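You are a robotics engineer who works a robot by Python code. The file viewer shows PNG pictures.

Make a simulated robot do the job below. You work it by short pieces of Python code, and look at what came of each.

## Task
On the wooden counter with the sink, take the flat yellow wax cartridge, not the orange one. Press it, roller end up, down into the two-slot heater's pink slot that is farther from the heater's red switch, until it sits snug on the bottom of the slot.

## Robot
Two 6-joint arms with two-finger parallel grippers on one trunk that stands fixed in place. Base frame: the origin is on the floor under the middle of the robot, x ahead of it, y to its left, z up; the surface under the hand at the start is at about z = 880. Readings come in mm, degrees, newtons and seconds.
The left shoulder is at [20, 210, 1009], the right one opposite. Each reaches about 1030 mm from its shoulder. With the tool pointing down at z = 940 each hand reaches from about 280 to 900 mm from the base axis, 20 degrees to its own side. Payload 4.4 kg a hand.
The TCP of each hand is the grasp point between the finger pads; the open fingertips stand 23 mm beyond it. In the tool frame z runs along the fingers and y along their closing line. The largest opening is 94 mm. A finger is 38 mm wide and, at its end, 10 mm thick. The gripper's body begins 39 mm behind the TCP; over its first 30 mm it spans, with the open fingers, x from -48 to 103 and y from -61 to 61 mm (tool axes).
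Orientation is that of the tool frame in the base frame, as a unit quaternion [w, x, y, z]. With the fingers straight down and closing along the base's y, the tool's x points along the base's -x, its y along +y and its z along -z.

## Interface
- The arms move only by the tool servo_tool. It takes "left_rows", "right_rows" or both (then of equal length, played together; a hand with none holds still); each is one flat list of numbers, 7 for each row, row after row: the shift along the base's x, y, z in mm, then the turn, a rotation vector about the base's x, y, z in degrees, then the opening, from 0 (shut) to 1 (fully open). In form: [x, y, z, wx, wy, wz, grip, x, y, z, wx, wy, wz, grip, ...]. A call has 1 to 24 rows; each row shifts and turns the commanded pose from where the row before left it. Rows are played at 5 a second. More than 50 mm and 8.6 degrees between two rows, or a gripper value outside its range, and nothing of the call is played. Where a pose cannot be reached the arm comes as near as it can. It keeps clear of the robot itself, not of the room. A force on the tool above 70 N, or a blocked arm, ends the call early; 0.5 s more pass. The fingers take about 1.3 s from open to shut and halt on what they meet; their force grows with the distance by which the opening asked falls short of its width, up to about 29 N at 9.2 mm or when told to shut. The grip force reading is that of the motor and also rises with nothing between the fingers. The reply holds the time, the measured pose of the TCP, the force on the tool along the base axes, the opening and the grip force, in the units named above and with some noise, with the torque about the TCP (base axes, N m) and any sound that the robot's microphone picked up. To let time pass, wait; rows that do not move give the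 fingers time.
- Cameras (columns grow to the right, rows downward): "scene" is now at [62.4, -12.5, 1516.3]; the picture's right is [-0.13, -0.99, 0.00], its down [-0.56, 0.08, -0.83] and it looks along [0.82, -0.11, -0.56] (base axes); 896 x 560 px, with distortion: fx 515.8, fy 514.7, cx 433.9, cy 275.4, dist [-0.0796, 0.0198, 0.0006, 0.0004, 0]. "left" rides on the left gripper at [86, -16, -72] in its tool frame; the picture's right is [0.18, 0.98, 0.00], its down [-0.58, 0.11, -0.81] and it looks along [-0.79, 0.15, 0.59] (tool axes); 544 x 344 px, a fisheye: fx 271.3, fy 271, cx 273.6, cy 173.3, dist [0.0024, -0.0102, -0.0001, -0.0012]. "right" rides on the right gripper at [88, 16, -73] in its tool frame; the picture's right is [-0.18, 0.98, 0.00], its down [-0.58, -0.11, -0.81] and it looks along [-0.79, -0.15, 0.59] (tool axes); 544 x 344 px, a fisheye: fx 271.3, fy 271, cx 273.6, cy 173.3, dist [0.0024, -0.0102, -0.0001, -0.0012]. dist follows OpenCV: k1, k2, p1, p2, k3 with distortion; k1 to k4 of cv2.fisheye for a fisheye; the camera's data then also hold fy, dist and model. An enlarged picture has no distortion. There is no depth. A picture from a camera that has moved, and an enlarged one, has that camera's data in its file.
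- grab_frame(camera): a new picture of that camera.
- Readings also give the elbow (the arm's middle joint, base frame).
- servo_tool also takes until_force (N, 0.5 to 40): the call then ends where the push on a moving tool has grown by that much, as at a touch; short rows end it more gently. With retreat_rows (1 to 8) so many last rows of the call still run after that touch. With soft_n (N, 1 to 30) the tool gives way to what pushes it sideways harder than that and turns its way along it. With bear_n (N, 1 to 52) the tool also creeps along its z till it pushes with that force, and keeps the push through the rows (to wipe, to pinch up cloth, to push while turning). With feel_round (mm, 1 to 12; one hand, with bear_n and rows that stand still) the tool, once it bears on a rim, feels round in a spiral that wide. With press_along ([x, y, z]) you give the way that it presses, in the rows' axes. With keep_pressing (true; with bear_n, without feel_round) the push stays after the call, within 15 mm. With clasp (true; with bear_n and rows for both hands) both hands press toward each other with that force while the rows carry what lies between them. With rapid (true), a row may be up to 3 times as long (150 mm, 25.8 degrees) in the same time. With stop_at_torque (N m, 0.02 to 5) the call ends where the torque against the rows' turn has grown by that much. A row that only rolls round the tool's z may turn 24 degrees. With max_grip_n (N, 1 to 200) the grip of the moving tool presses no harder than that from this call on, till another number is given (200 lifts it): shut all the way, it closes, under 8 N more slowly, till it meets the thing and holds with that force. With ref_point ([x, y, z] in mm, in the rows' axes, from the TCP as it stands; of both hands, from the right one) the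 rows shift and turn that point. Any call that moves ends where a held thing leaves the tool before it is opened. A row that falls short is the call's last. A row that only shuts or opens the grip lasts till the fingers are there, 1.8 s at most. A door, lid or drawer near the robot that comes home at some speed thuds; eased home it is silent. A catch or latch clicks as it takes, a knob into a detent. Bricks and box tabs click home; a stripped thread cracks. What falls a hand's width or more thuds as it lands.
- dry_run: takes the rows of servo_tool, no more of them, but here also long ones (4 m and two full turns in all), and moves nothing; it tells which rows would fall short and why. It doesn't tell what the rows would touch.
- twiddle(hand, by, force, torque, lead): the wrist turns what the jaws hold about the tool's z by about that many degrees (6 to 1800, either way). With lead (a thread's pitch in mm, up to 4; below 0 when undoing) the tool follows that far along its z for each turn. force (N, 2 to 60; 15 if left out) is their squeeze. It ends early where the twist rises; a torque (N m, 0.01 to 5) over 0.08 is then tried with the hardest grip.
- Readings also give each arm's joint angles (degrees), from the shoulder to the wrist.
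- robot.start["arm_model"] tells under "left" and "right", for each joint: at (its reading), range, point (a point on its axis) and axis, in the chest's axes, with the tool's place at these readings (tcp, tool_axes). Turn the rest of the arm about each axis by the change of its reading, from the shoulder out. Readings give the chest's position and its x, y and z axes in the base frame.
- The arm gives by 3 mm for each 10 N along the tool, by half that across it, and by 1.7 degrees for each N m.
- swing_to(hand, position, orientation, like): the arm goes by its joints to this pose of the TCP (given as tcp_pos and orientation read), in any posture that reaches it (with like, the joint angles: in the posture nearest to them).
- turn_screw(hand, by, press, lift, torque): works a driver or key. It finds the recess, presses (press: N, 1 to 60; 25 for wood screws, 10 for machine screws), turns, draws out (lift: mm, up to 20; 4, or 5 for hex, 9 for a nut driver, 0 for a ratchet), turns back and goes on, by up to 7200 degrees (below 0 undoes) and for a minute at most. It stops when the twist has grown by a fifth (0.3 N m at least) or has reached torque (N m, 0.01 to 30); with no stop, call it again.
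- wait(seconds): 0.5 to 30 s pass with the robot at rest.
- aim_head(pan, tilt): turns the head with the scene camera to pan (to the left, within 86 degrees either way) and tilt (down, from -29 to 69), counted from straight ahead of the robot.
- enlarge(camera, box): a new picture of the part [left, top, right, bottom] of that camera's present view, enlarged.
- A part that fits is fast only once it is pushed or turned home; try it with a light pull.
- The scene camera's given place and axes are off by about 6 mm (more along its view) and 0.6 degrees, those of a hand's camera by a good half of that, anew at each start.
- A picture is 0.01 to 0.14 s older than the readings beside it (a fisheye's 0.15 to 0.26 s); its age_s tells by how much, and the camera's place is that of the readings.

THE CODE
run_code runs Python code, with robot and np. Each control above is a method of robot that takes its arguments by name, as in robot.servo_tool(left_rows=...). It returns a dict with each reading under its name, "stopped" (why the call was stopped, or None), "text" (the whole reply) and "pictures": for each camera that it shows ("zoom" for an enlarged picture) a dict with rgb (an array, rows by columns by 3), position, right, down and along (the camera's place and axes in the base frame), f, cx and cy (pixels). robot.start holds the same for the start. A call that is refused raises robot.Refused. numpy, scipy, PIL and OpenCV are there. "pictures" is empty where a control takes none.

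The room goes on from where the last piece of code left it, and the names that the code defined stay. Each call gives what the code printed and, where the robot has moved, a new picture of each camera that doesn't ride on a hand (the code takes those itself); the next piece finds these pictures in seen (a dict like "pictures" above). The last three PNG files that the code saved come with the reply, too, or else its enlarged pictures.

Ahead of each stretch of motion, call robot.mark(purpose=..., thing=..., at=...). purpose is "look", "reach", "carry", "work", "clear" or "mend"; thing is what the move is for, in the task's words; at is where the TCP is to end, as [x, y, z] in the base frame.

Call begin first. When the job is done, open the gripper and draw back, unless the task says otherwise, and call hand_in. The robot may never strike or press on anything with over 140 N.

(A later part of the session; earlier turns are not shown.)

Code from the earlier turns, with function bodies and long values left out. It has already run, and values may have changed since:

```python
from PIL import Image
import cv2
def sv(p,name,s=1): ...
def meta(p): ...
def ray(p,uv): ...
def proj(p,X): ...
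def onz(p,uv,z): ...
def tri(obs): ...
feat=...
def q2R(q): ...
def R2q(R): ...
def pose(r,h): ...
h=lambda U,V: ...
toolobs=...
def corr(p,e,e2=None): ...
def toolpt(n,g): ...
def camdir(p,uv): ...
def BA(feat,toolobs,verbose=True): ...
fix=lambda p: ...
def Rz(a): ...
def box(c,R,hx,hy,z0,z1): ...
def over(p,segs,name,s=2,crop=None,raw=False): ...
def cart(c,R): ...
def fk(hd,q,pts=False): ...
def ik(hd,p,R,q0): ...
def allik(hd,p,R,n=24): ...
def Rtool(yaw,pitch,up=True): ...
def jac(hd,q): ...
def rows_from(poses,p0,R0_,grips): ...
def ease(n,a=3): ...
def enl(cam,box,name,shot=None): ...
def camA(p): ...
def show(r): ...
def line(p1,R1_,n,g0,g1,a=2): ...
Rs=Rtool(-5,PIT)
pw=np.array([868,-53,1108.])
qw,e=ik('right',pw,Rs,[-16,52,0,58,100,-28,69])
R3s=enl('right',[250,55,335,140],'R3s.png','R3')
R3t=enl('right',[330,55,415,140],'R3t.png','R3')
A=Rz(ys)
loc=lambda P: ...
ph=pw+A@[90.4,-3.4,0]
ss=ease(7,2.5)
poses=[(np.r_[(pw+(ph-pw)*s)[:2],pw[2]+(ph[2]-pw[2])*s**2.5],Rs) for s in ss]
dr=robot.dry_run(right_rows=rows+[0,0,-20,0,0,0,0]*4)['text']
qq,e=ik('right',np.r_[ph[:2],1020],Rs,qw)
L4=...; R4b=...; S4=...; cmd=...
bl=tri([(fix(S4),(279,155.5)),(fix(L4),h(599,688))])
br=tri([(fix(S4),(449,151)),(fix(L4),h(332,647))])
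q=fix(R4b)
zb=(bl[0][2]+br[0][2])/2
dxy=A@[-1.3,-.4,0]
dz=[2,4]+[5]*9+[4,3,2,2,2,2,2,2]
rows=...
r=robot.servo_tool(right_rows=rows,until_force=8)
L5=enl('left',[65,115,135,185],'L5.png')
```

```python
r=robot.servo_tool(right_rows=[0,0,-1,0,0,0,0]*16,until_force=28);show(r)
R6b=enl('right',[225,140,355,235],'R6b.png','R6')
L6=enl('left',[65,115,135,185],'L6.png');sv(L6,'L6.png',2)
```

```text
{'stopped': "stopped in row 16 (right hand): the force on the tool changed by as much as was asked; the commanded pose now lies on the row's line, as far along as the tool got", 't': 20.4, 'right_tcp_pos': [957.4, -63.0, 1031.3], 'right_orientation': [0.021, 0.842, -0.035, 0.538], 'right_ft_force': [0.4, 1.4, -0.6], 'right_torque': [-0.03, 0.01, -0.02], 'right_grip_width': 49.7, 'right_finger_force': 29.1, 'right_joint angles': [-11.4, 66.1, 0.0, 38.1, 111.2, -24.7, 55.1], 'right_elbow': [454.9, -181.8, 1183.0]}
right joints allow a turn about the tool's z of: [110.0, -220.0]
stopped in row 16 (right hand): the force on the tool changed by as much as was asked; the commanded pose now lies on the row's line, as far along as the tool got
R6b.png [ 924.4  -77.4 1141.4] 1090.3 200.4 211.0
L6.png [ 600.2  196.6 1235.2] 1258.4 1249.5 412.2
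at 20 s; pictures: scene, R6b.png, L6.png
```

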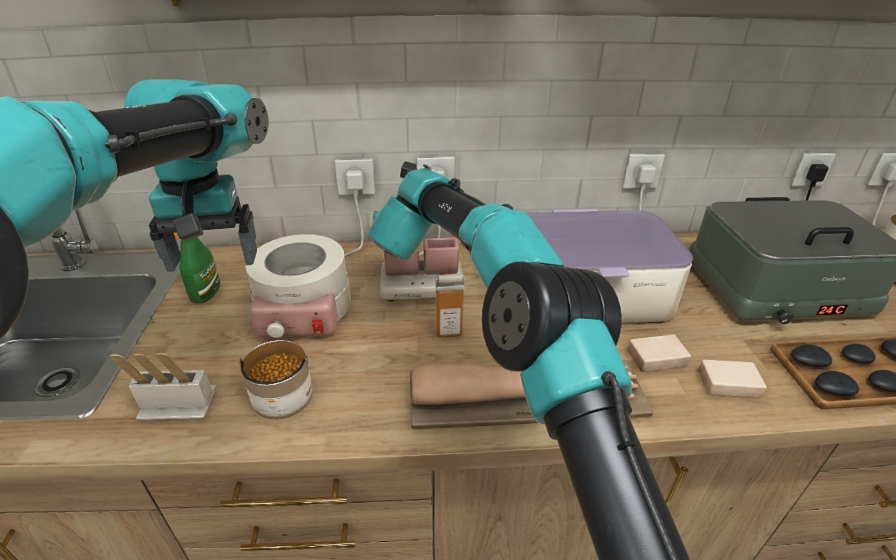

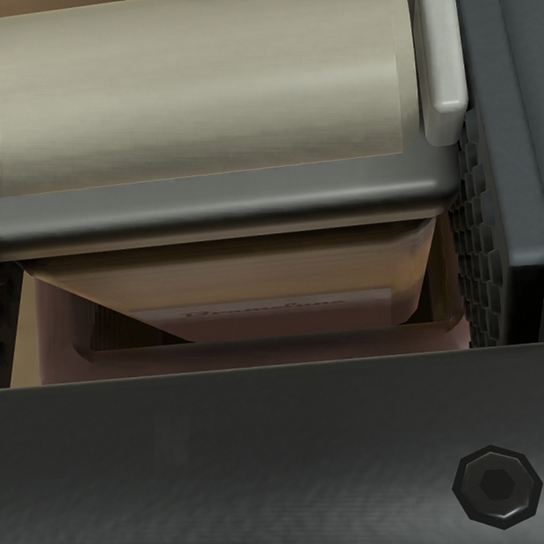

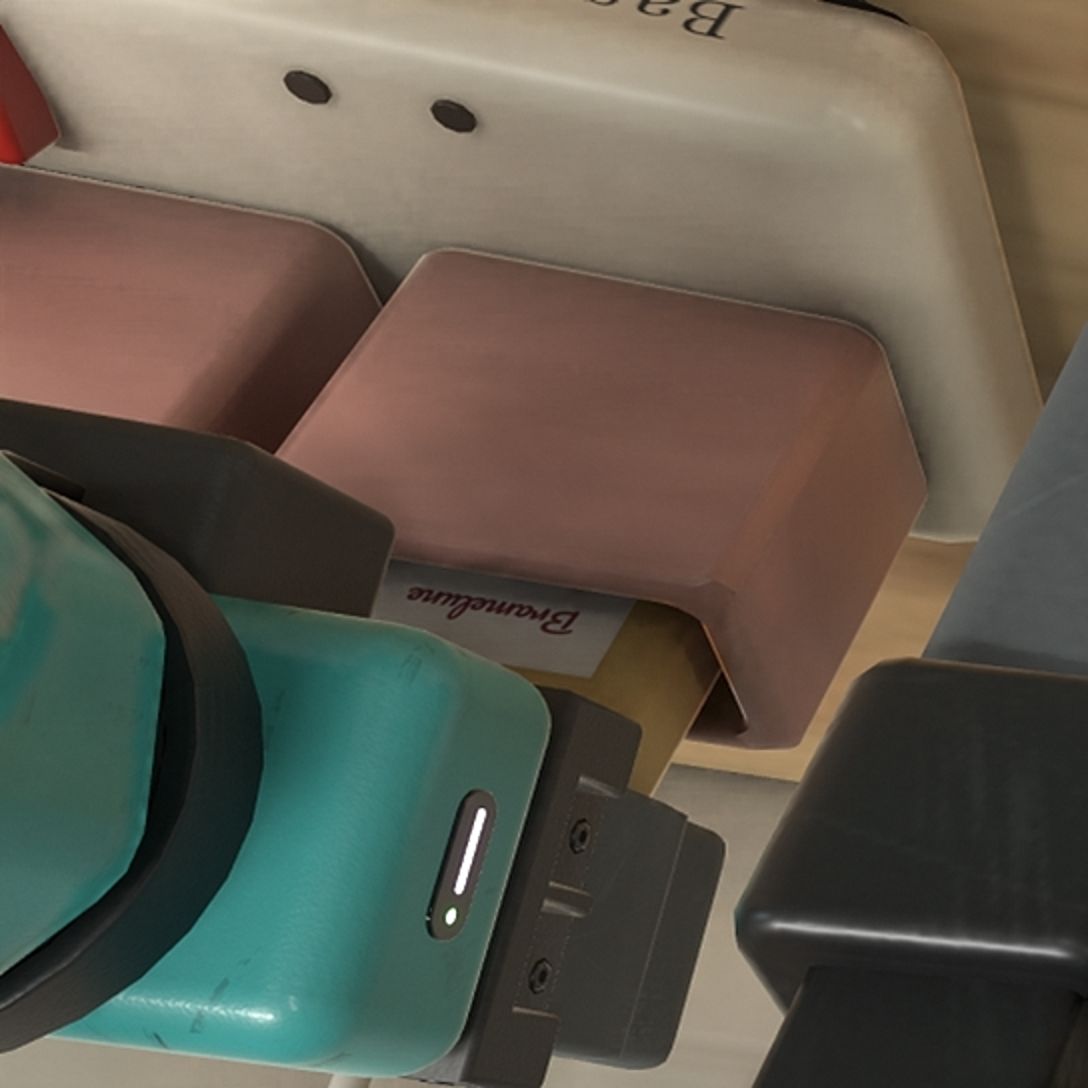

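```python
def bright(p,crop,name,s=3,gm=.5):
    a=np.asarray(p['rgb'],float)[crop[1]:crop[3],crop[0]:crop[2]];a=cv2.GaussianBlur(a,(0,0),.8);a=(np.clip(a/130,0,1)**gm*255).astype('uint8')
    Image.fromarray(cv2.resize(a,None,fx=s,fy=s,interpolation=cv2.INTER_CUBIC)).save(name)
bright(R3s,[80,170,480,440],'a.png',gm=.7);bright(R3t,[130,140,470,400],'b.png',gm=.7);bright(R4b,[120,250,490,400],'c.png',gm=.6)
for n,p,uv in [('hover',L4,(405,1017)),('in',L6,(593,678))]:
    o,d=ray(fix(p),h(*uv));ol=loc(o);dl=d@A;t=(18.1-ol[1])/dl[1];t2=(-13.2-ol[0])/dl[0];print(n,ol+t*dl,ol+t2*dl)
print(tri([(fix(L4),h(405,1017)),(fix(R4b),h(257,624))]),tri([(fix(L6),h(593,678)),(fix(R6b),h(257,624))]))
```

```text
hover [ -12.83   18.1  1053.69] [ -13.2    18.31 1053.88]
in [-15.72  18.1  993.24] [-13.2   16.68 991.53]
(array([ 946.98,  -43.83, 1054.07]), array([0.93, 0.93])) (array([945.12, -43.99, 993.24]), array([0.68, 0.68]))
at 20 s; pictures: a.png, b.png, c.png
```

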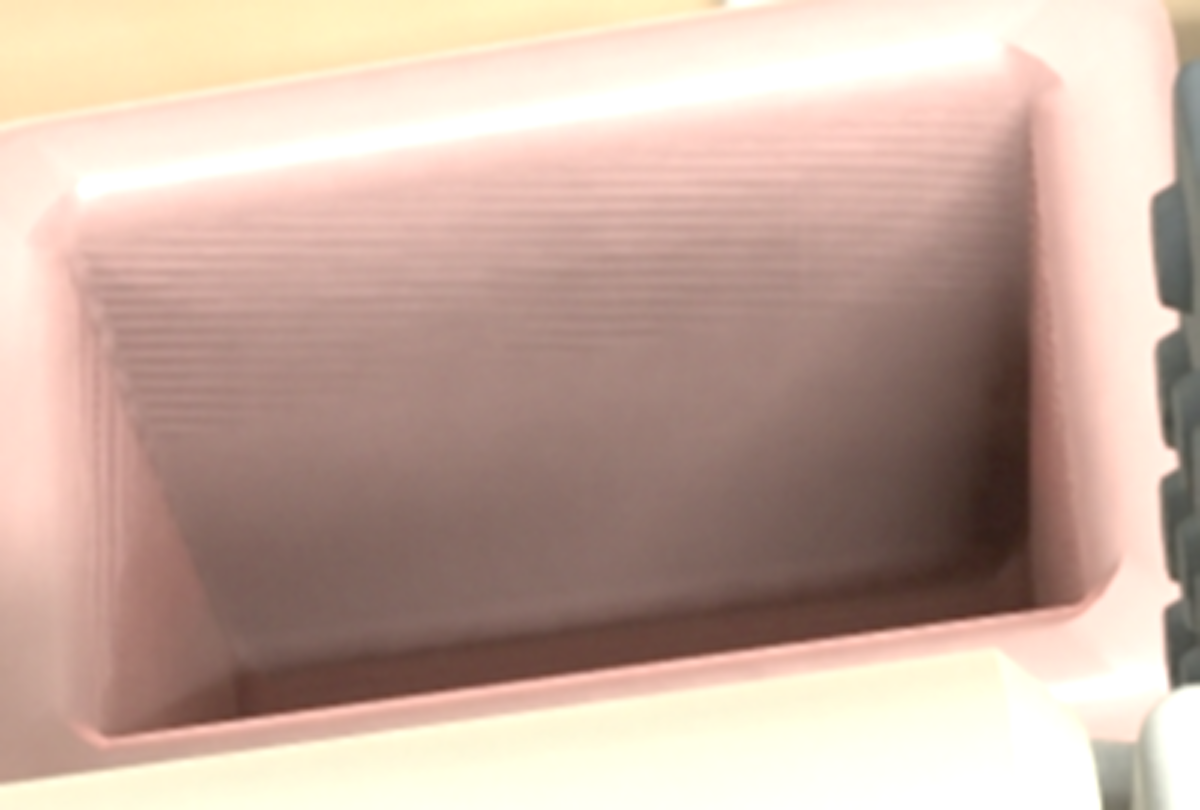

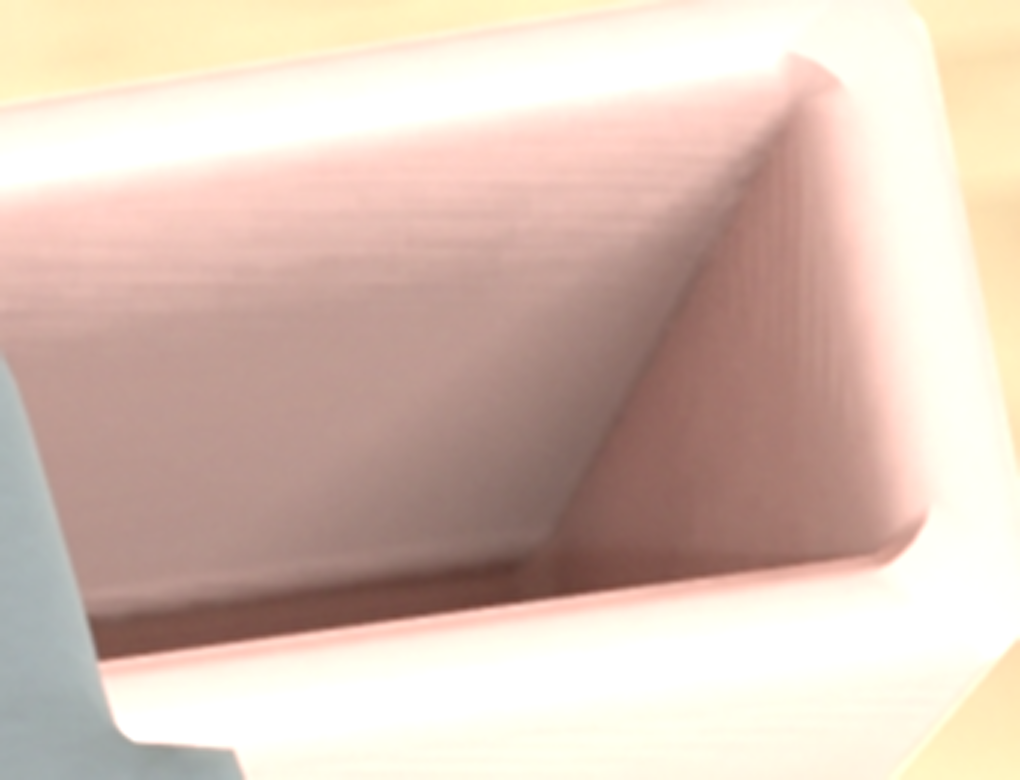

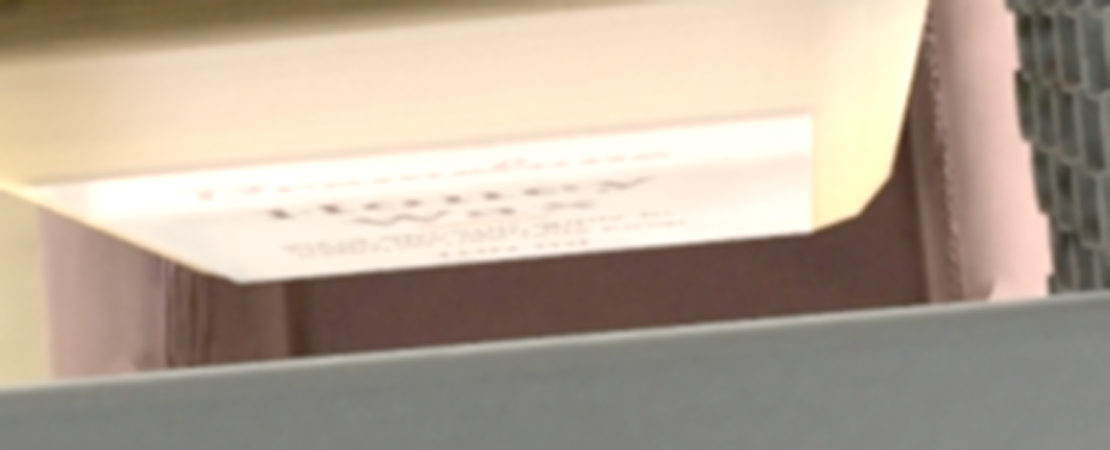

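```python
robot.mark(purpose='work',thing='light pull on the yellow wax cartridge to check that it sits snug',at=[957.4,-63.,1031.5])
r=robot.servo_tool(right_rows=[0,0,.6,0,0,0,0]*7+[0,0,0,0,0,0,0]*3,until_force=4);show(r)
R7b=enl('right',[225,140,355,235],'R7b.png','R7')
L7=enl('left',[65,115,135,185],'L7.png');sv(L7,'L7.png',2)
```

```text
{'stopped': None, 't': 22.5, 'right_tcp_pos': [956.9, -64.1, 1035.0], 'right_orientation': [0.021, 0.842, -0.035, 0.538], 'right_ft_force': [-1.0, -0.2, -1.9], 'right_mean force': [0.26, -0.32, -1.13], 'right_torque': [0.0, 0.01, 0.0], 'right_grip_width': 49.7, 'right_finger_force': 29.1, 'right_joint angles': [-11.4, 66.0, 0.0, 37.9, 111.8, -24.8, 54.4], 'right_elbow': [453.1, -179.4, 1183.3]}
right joints allow a turn about the tool's z of: [120.0, -220.0]
R7b.png [ 925.3  -78.3 1146.3] 1090.3 200.4 211.0
L7.png [ 600.2  196.6 1235.2] 1258.4 1249.5 412.2
at 23 s; pictures: scene, R7b.png, L7.png
```

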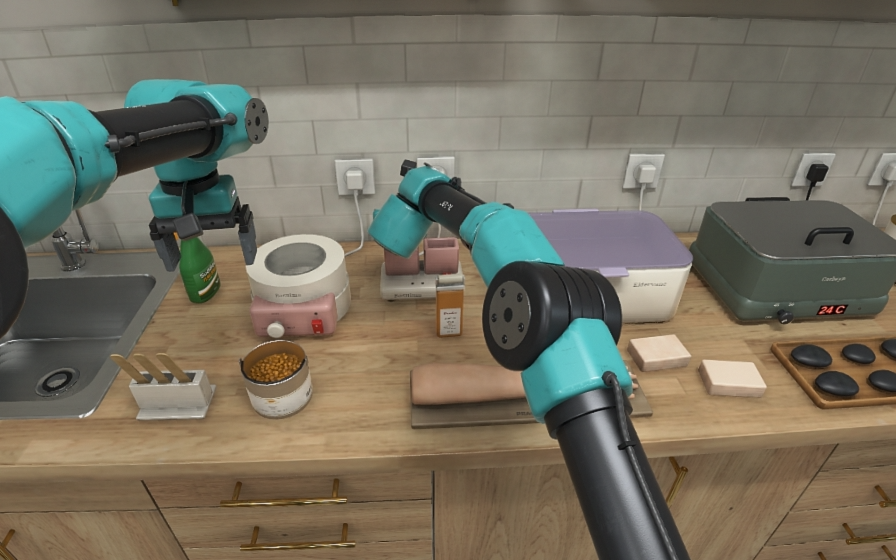

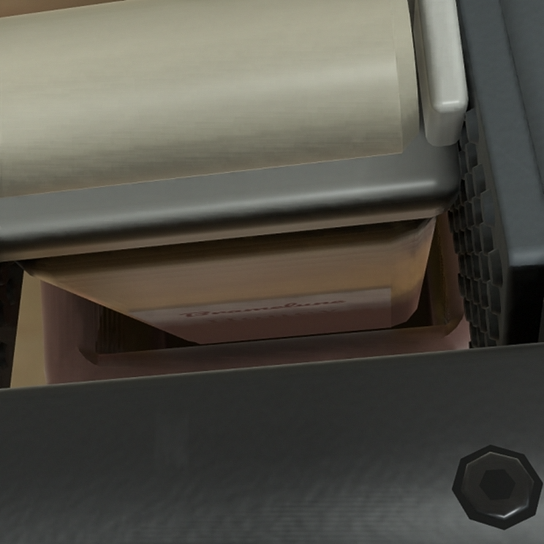

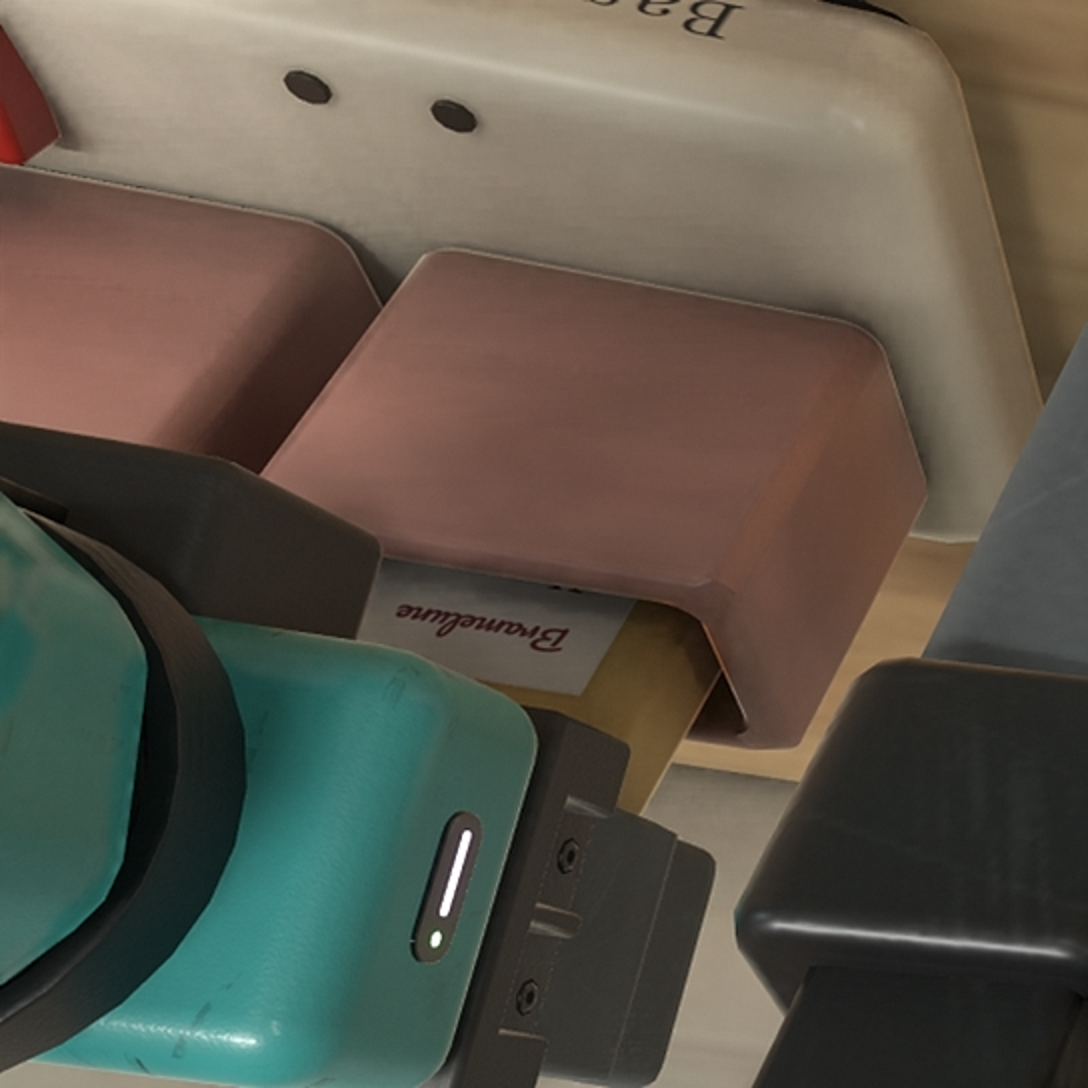

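```python
R7=robot.grab_frame(camera='right')['pictures']['right'];R7.update(cam='R',shot='R7');sv(R7,'R7.png',2)
R7t=enl('right',[360,110,470,220],'R7t.png','R7');sv(R7t,'R7t.png',2)
bright(R7t,[0,0,544,544],'a.png',2,.7)
```

```text
R7t.png [ 925.3  -78.3 1146.3] 940.2 -310.4 309.1
at 23 s; pictures: R7.png, R7t.png, a.png
```

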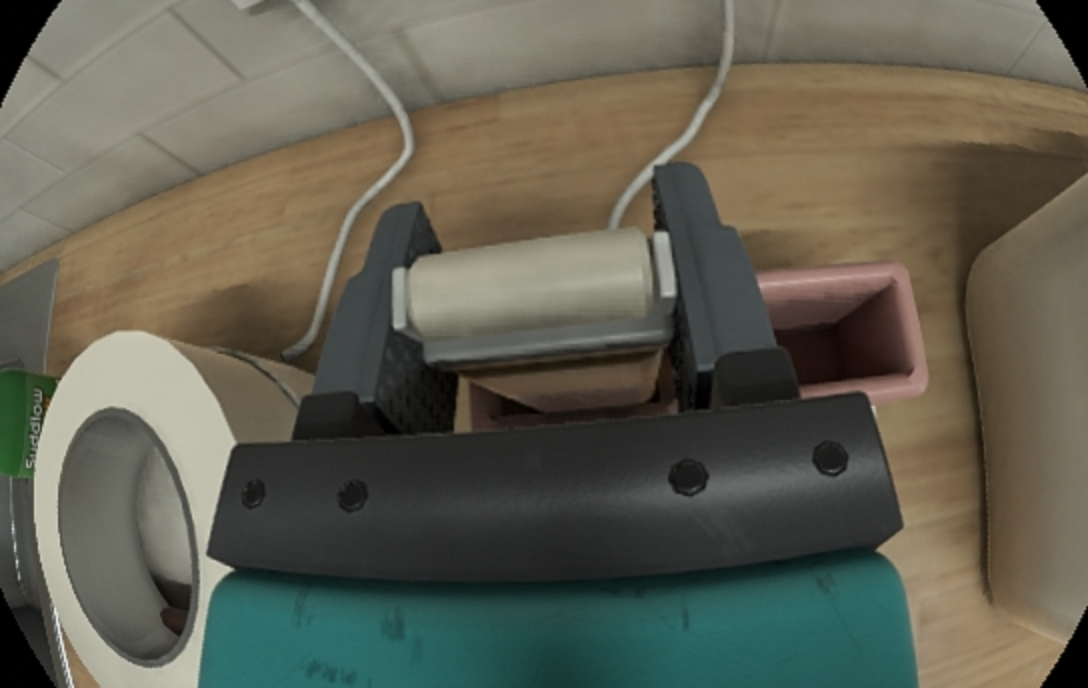

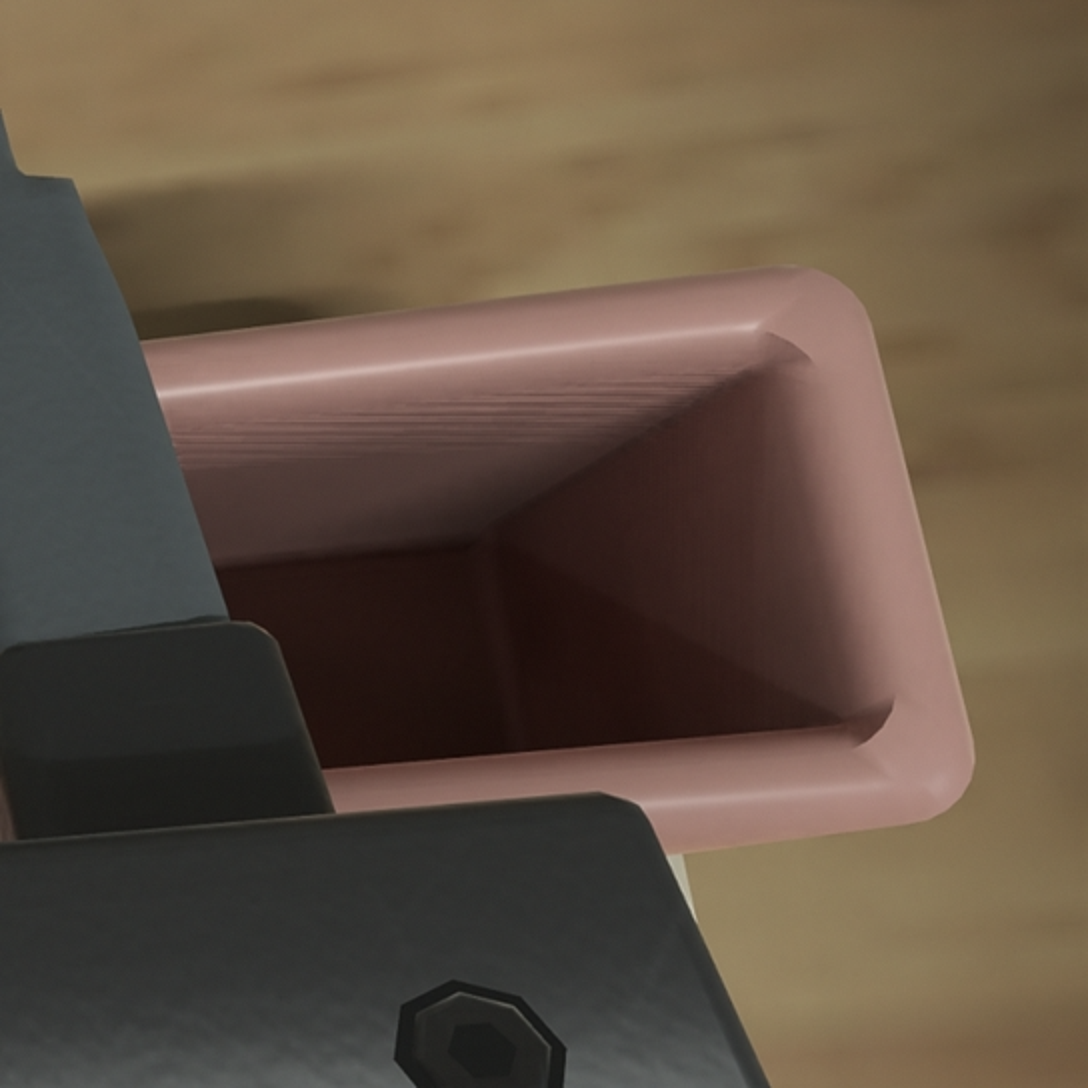

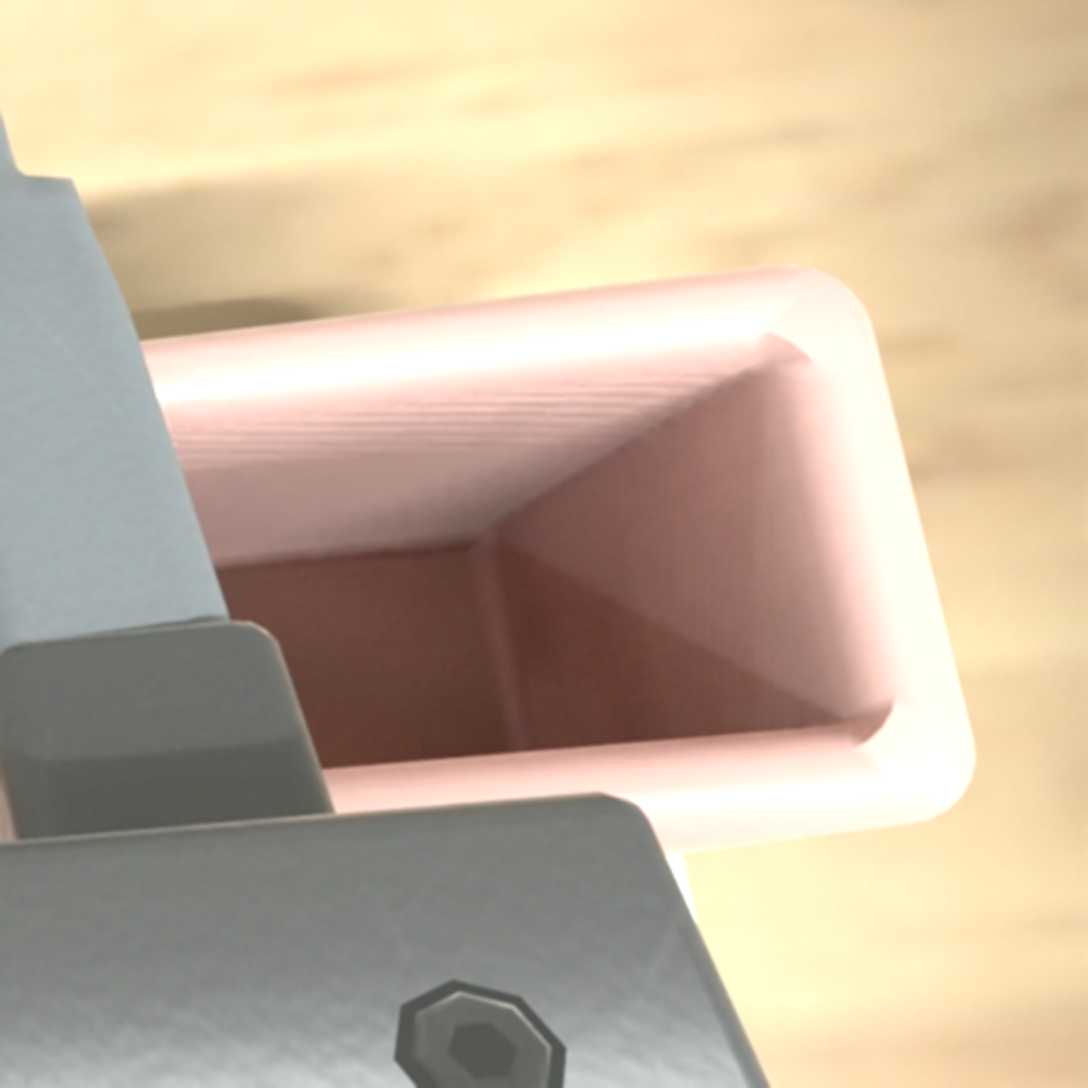

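```python
f2=dict(feat)
f2['cre_far']=[(R3t,h(821,337)),(R7t,h(810,361))]
f2['cre_near']=[(R3t,h(879,618)),(R7t,h(894,700))]
f2['cre_far2']=[(R3t,h(779,312)),(R7t,h(762,331))]
f2['fl_lo']=[(R3t,h(605,655)),(R7t,h(470,547))]
f2['fl_hi']=[(R3t,h(625,638)),(R7t,h(495,527))]
for k in list(f2)[-5:]:
    Xk,e=tri([(fix(p),uv) for p,uv in f2[k]]);print(k,loc(Xk),e)
E2,Sx2,g2,X2=BA(f2,toolobs,False);print(Sx2)
for k in list(f2)[-5:]+['led1','led2','Rslot_front_right_notch']: print(k,loc(X2[k]))
q=corr(R7b,E2['R'],Sx2['R7']);qL=corr(L7,E2['L'],Sx2['L0'])
T,e=tri([(qL,h(582,695)),(q,h(257,624))]);print('label top-left now',loc(T),e)
for n,uv,z in [('near inner edge',(250,347.5),975),('near inner edge',(400,331),975),('outL',(44,340),974),('creaseL',(79,350),978),('creaseR',(463,318),978),('label bl',h(399,688),T[2]-60.5),('label br',h(781,653),T[2]-60.5),('label tr',h(781,574),T[2])]: print(n,loc(onz(q,uv,z)))
q=corr(R7t,E2['R'],Sx2['R7'])
for n,uv,z in [('near inner',(600,745),975),('near outer',(800,838),975),('far outer',(500,297),976),('corner top',(765,367),973),('outR',(915,505),975)]: print(n,loc(onz(q,h(*uv),z)))
```

```text
cre_far [   8.09 -107.7   985.19] [0.34 0.34]
cre_near [ -19.02 -107.88  985.36] [0.34 0.34]
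cre_far2 [  10.81 -104.49  985.73] [0.36 0.36]
fl_lo [   6.63 -103.56  927.76] [0.41 0.41]
fl_hi [   8.44 -106.17  927.71] [0.69 0.69]
{'L0': array([-0.06,  0.07, -0.06,  0.02, -0.  , -0.02]), 'R0': array([-0.63, -0.02,  0.26,  0.02, -0.14,  0.07]), 'R1': array([ 0.73, -0.35, -0.29,  0.01,  0.19, -0.21]), 'R3': array([ 0.11,  0.27, -0.04, -0.04,  0.02,  0.01]), 'R7': array([-0.16,  0.1 ,  0.1 , -0.01, -0.03,  0.01]), 'S0': array([-0., -0., -0., -0.,  0.,  0.])}
cre_far [   8.16 -107.78  984.83]
cre_near [ -19.04 -107.87  985.15]
cre_far2 [  10.88 -104.57  985.38]
fl_lo [   6.58 -103.46  927.72]
fl_hi [   8.43 -106.12  927.56]
led1 [-56.11 -20.09 919.22]
led2 [-56.45 -40.06 919.5 ]
Rslot_front_right_notch [ -22.95 -111.34  976.29]
label top-left now [-15.72  17.37 996.43] [0.48 0.48]
near inner edge [-20.76   2.99 975.  ]
near inner edge [-20.19 -20.03 975.  ]
outL [-16.69  36.26 974.  ]
creaseL [-19.12  29.43 978.  ]
creaseR [-19.31 -29.32 978.  ]
label bl [-16.33  17.31 935.93]
label br [-16.13 -19.08 935.93]
label tr [-15.88 -18.98 996.43]
near inner [-19.73 -91.44 975.  ]
near outer [ -28.51 -104.68  975.  ]
far outer [ 19.17 -90.31 976.  ]
corner top [  11.14 -111.05  973.  ]
outR [  -2.4  -118.59  975.  ]
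at 23 s; pictures: none, as the robot has not moved
```

```python
def avg(cam,box,n,shot):
    ps=[robot.enlarge(camera=cam,box=box)['pictures']['zoom'] for _ in range(n)]
    p=dict(ps[0]);p['rgb']=np.mean([np.asarray(q['rgb'],float) for q in ps],0);p.update(cam=cam[0].upper(),shot=shot);return p
R7f=avg('right',[395,148,440,193],4,'R7');R7g=avg('right',[408,125,463,180],4,'R7')
def stretch(p,name,s=2,lo=1,hi=90):
    a=p['rgb'];l,u=np.percentile(a,lo),np.percentile(a,hi);a=(np.clip((a-l)/(u-l),0,1)**.7*255).astype('uint8');Image.fromarray(cv2.resize(a,None,fx=s,fy=s,interpolation=cv2.INTER_CUBIC)).save(name)
stretch(R7f,'a.png',hi=97);stretch(R7g,'b.png',hi=99.9)
R7l=avg('right',[225,175,290,225],4,'R7');stretch(R7l,'c.png',hi=99)
```

```text
at 23 s; pictures: a.png, b.png, c.png
```

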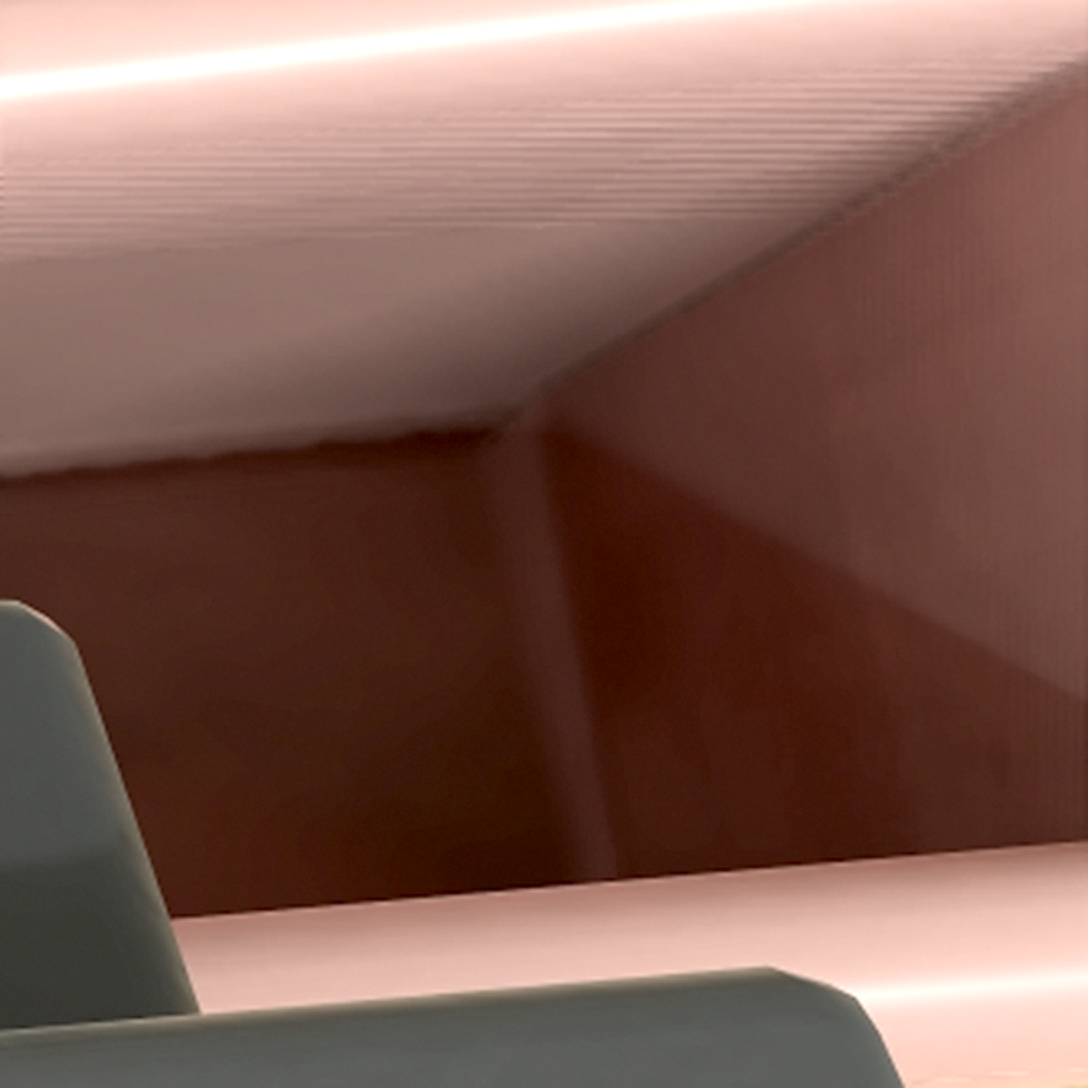

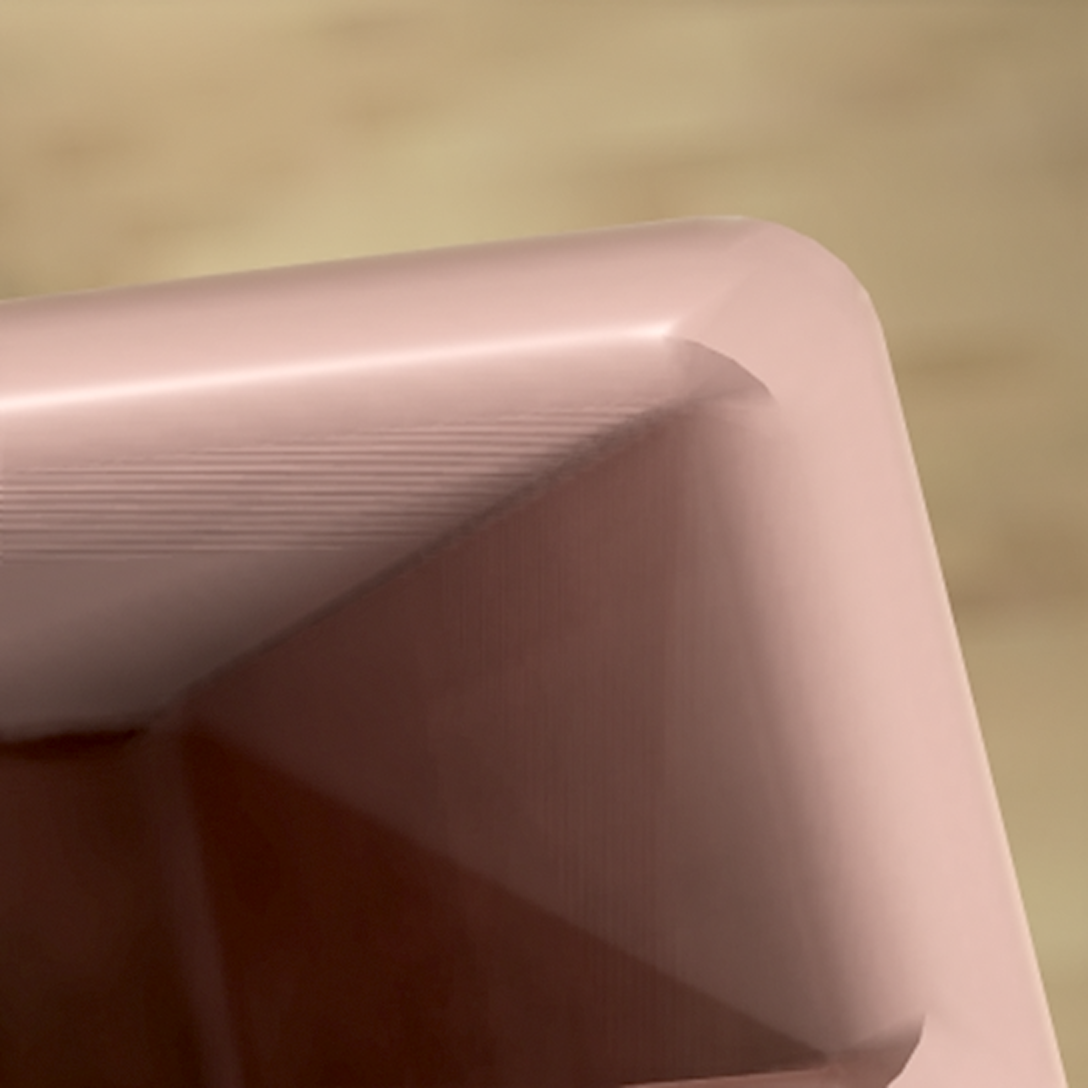

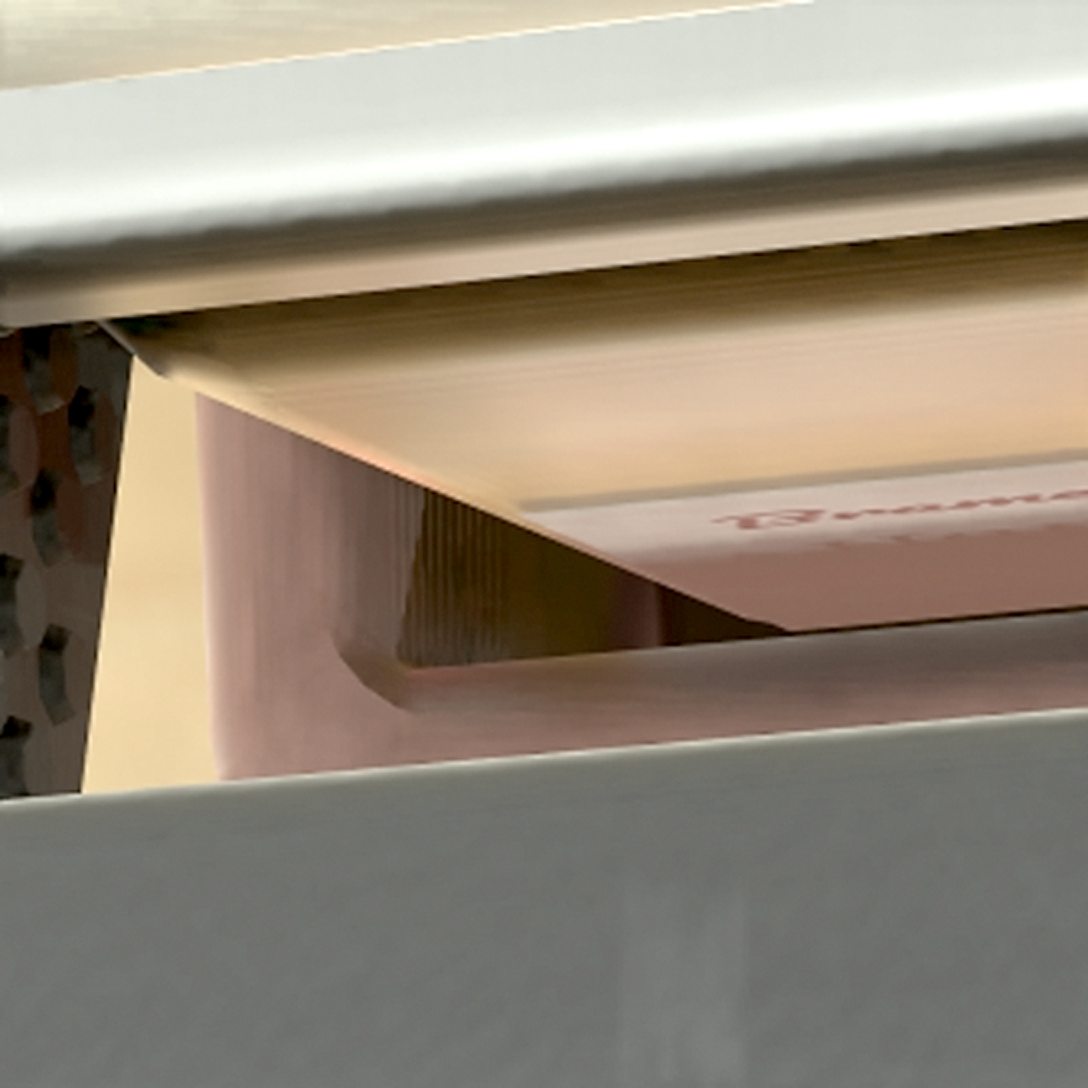

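```python
robot.mark(purpose='mend',thing='lift the freed yellow wax cartridge clear of the slot',at=[957.,-63.,1094.])
dxy=A@[0,.8,0];rows=[]
for d in [4,9,14,14,11,5,2]: rows+=[float(dxy[0])*d/59,float(dxy[1])*d/59,d,0,0,0,0]
r=robot.servo_tool(right_rows=rows);show(r)
R8b=enl('right',[225,140,355,235],'R8b.png','R8');sv(R8b,'R8b.png',2)
L8=enl('left',[65,115,135,185],'L8.png');sv(L8,'L8.png',2)
S8=enl('scene',[370,225,450,285],'S8.png')
```

```text
{'stopped': None, 't': 24.2, 'right_tcp_pos': [957.6, -63.8, 1093.7], 'right_orientation': [0.02, 0.842, -0.035, 0.538], 'right_ft_force': [-0.4, 0.6, -1.7], 'right_torque': [-0.01, -0.01, -0.02], 'right_grip_width': 49.7, 'right_finger_force': 28.9, 'right_joint angles': [-12.1, 64.1, 0.0, 34.1, 121.6, -28.0, 43.7], 'right_elbow': [448.2, -181.0, 1197.5]}
right joints allow a turn about the tool's z of: [130.0, -210.0]
R8b.png [ 925.8  -76.7 1204.5] 1090.3 200.4 211.0
L8.png [ 600.2  196.6 1235.2] 1258.4 1249.5 412.2
S8.png [  62.5  -12.5 1516.3] 4821.6 671.8 472.9
at 24 s; pictures: scene, R8b.png, L8.png, S8.png
```

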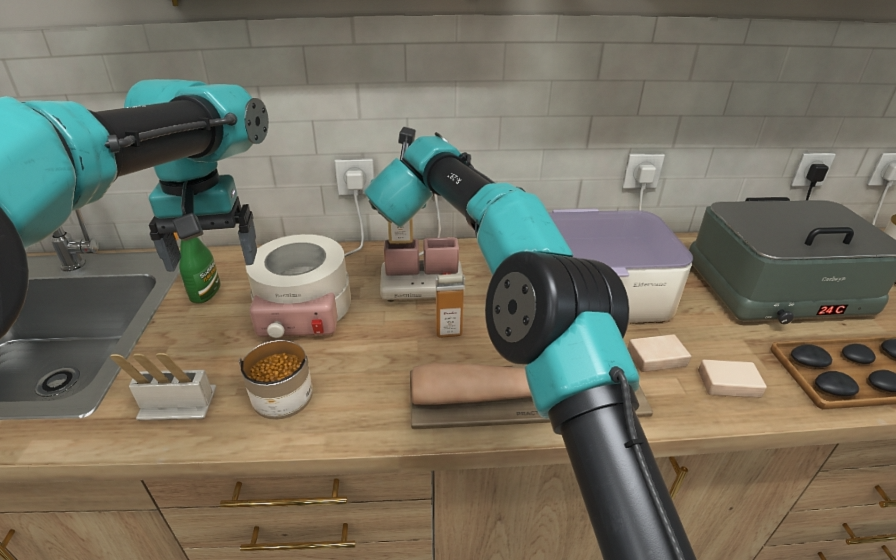

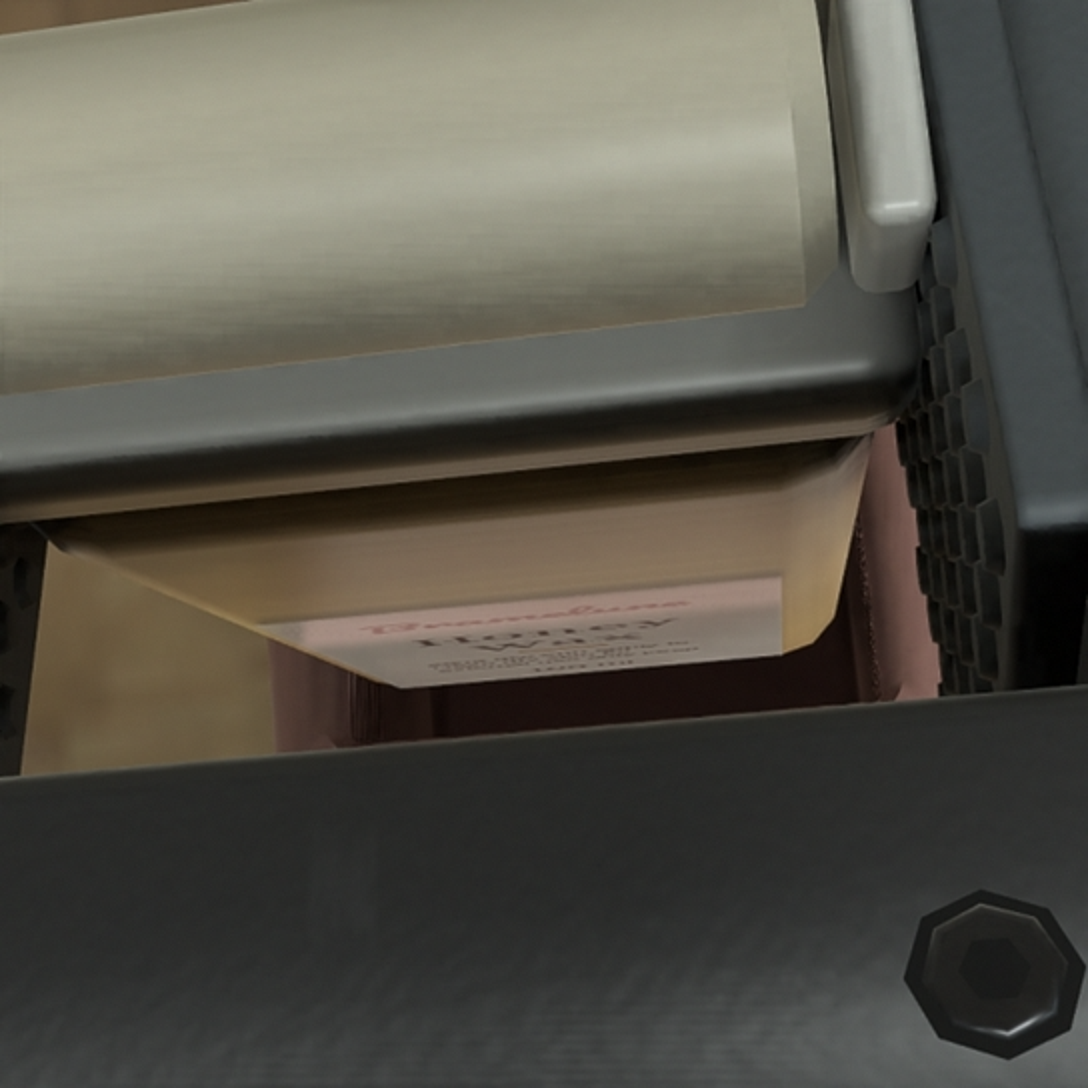

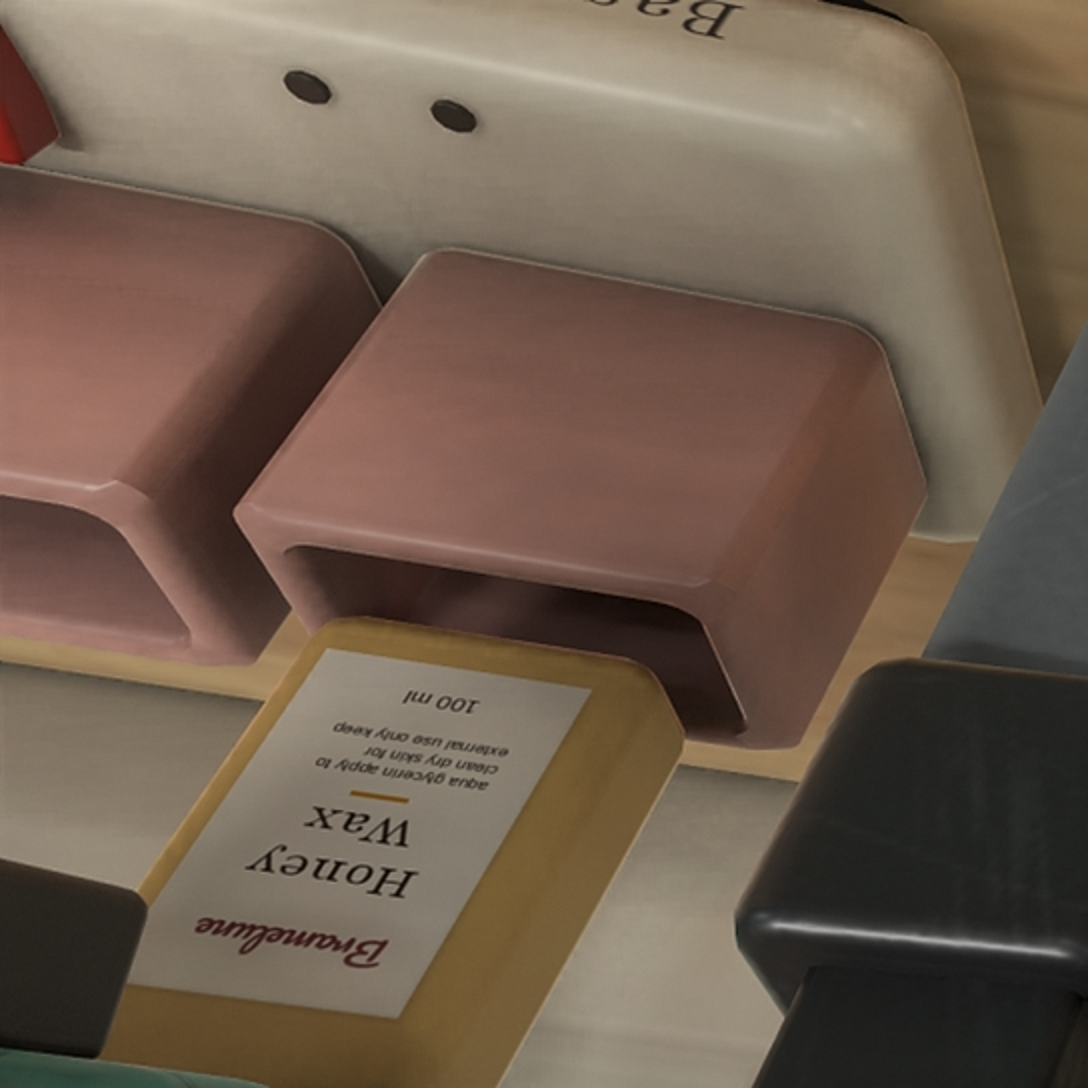

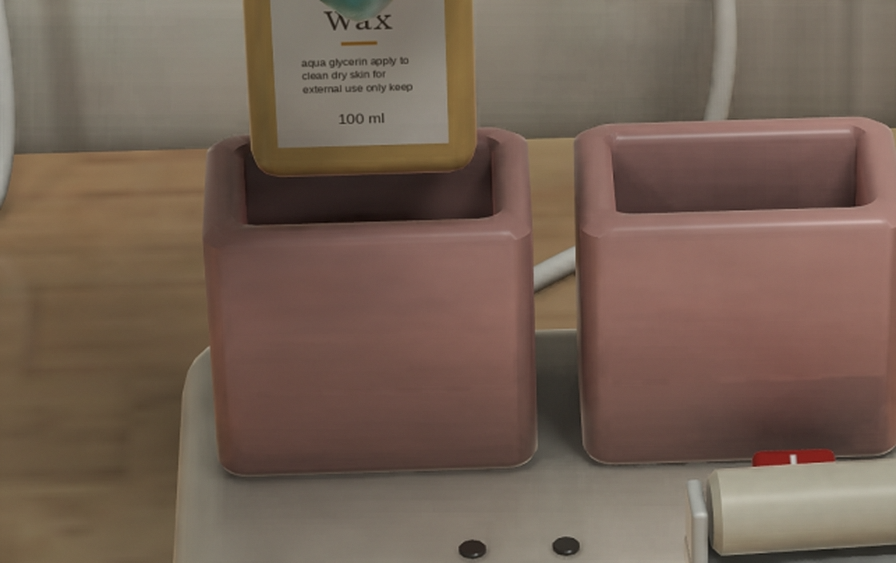

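```python
robot.mark(purpose='work',thing='press the yellow wax cartridge home in the pink slot farther from the red switch',at=[957.,-63.,1028.])
rows=[]
for d in [3]+[5]*10+[4,3]: rows+=[0,0,-d,0,0,0,0]
r=robot.servo_tool(right_rows=rows,until_force=20);show(r)
R9b=enl('right',[225,140,355,235],'R9b.png','R9')
L9=enl('left',[65,115,135,185],'L9.png');sv(L9,'L9.png',2)
```

```text
{'stopped': None, 't': 27.2, 'right_tcp_pos': [955.6, -62.6, 1032.5], 'right_orientation': [0.021, 0.842, -0.035, 0.538], 'right_ft_force': [0.7, 0.9, -0.9], 'right_torque': [0.02, 0.03, -0.03], 'right_grip_width': 49.7, 'right_finger_force': 28.8, 'right_joint angles': [-11.5, 66.1, 0.0, 37.9, 111.6, -24.8, 54.7], 'right_elbow': [458.0, -180.0, 1180.7]}
right joints allow a turn about the tool's z of: [110.0, -220.0]
R9b.png [ 927.1  -78.5 1144.6] 1090.3 200.4 211.0
L9.png [ 600.2  196.6 1235.2] 1258.4 1249.5 412.2
at 27 s; pictures: scene, R9b.png, L9.png
```

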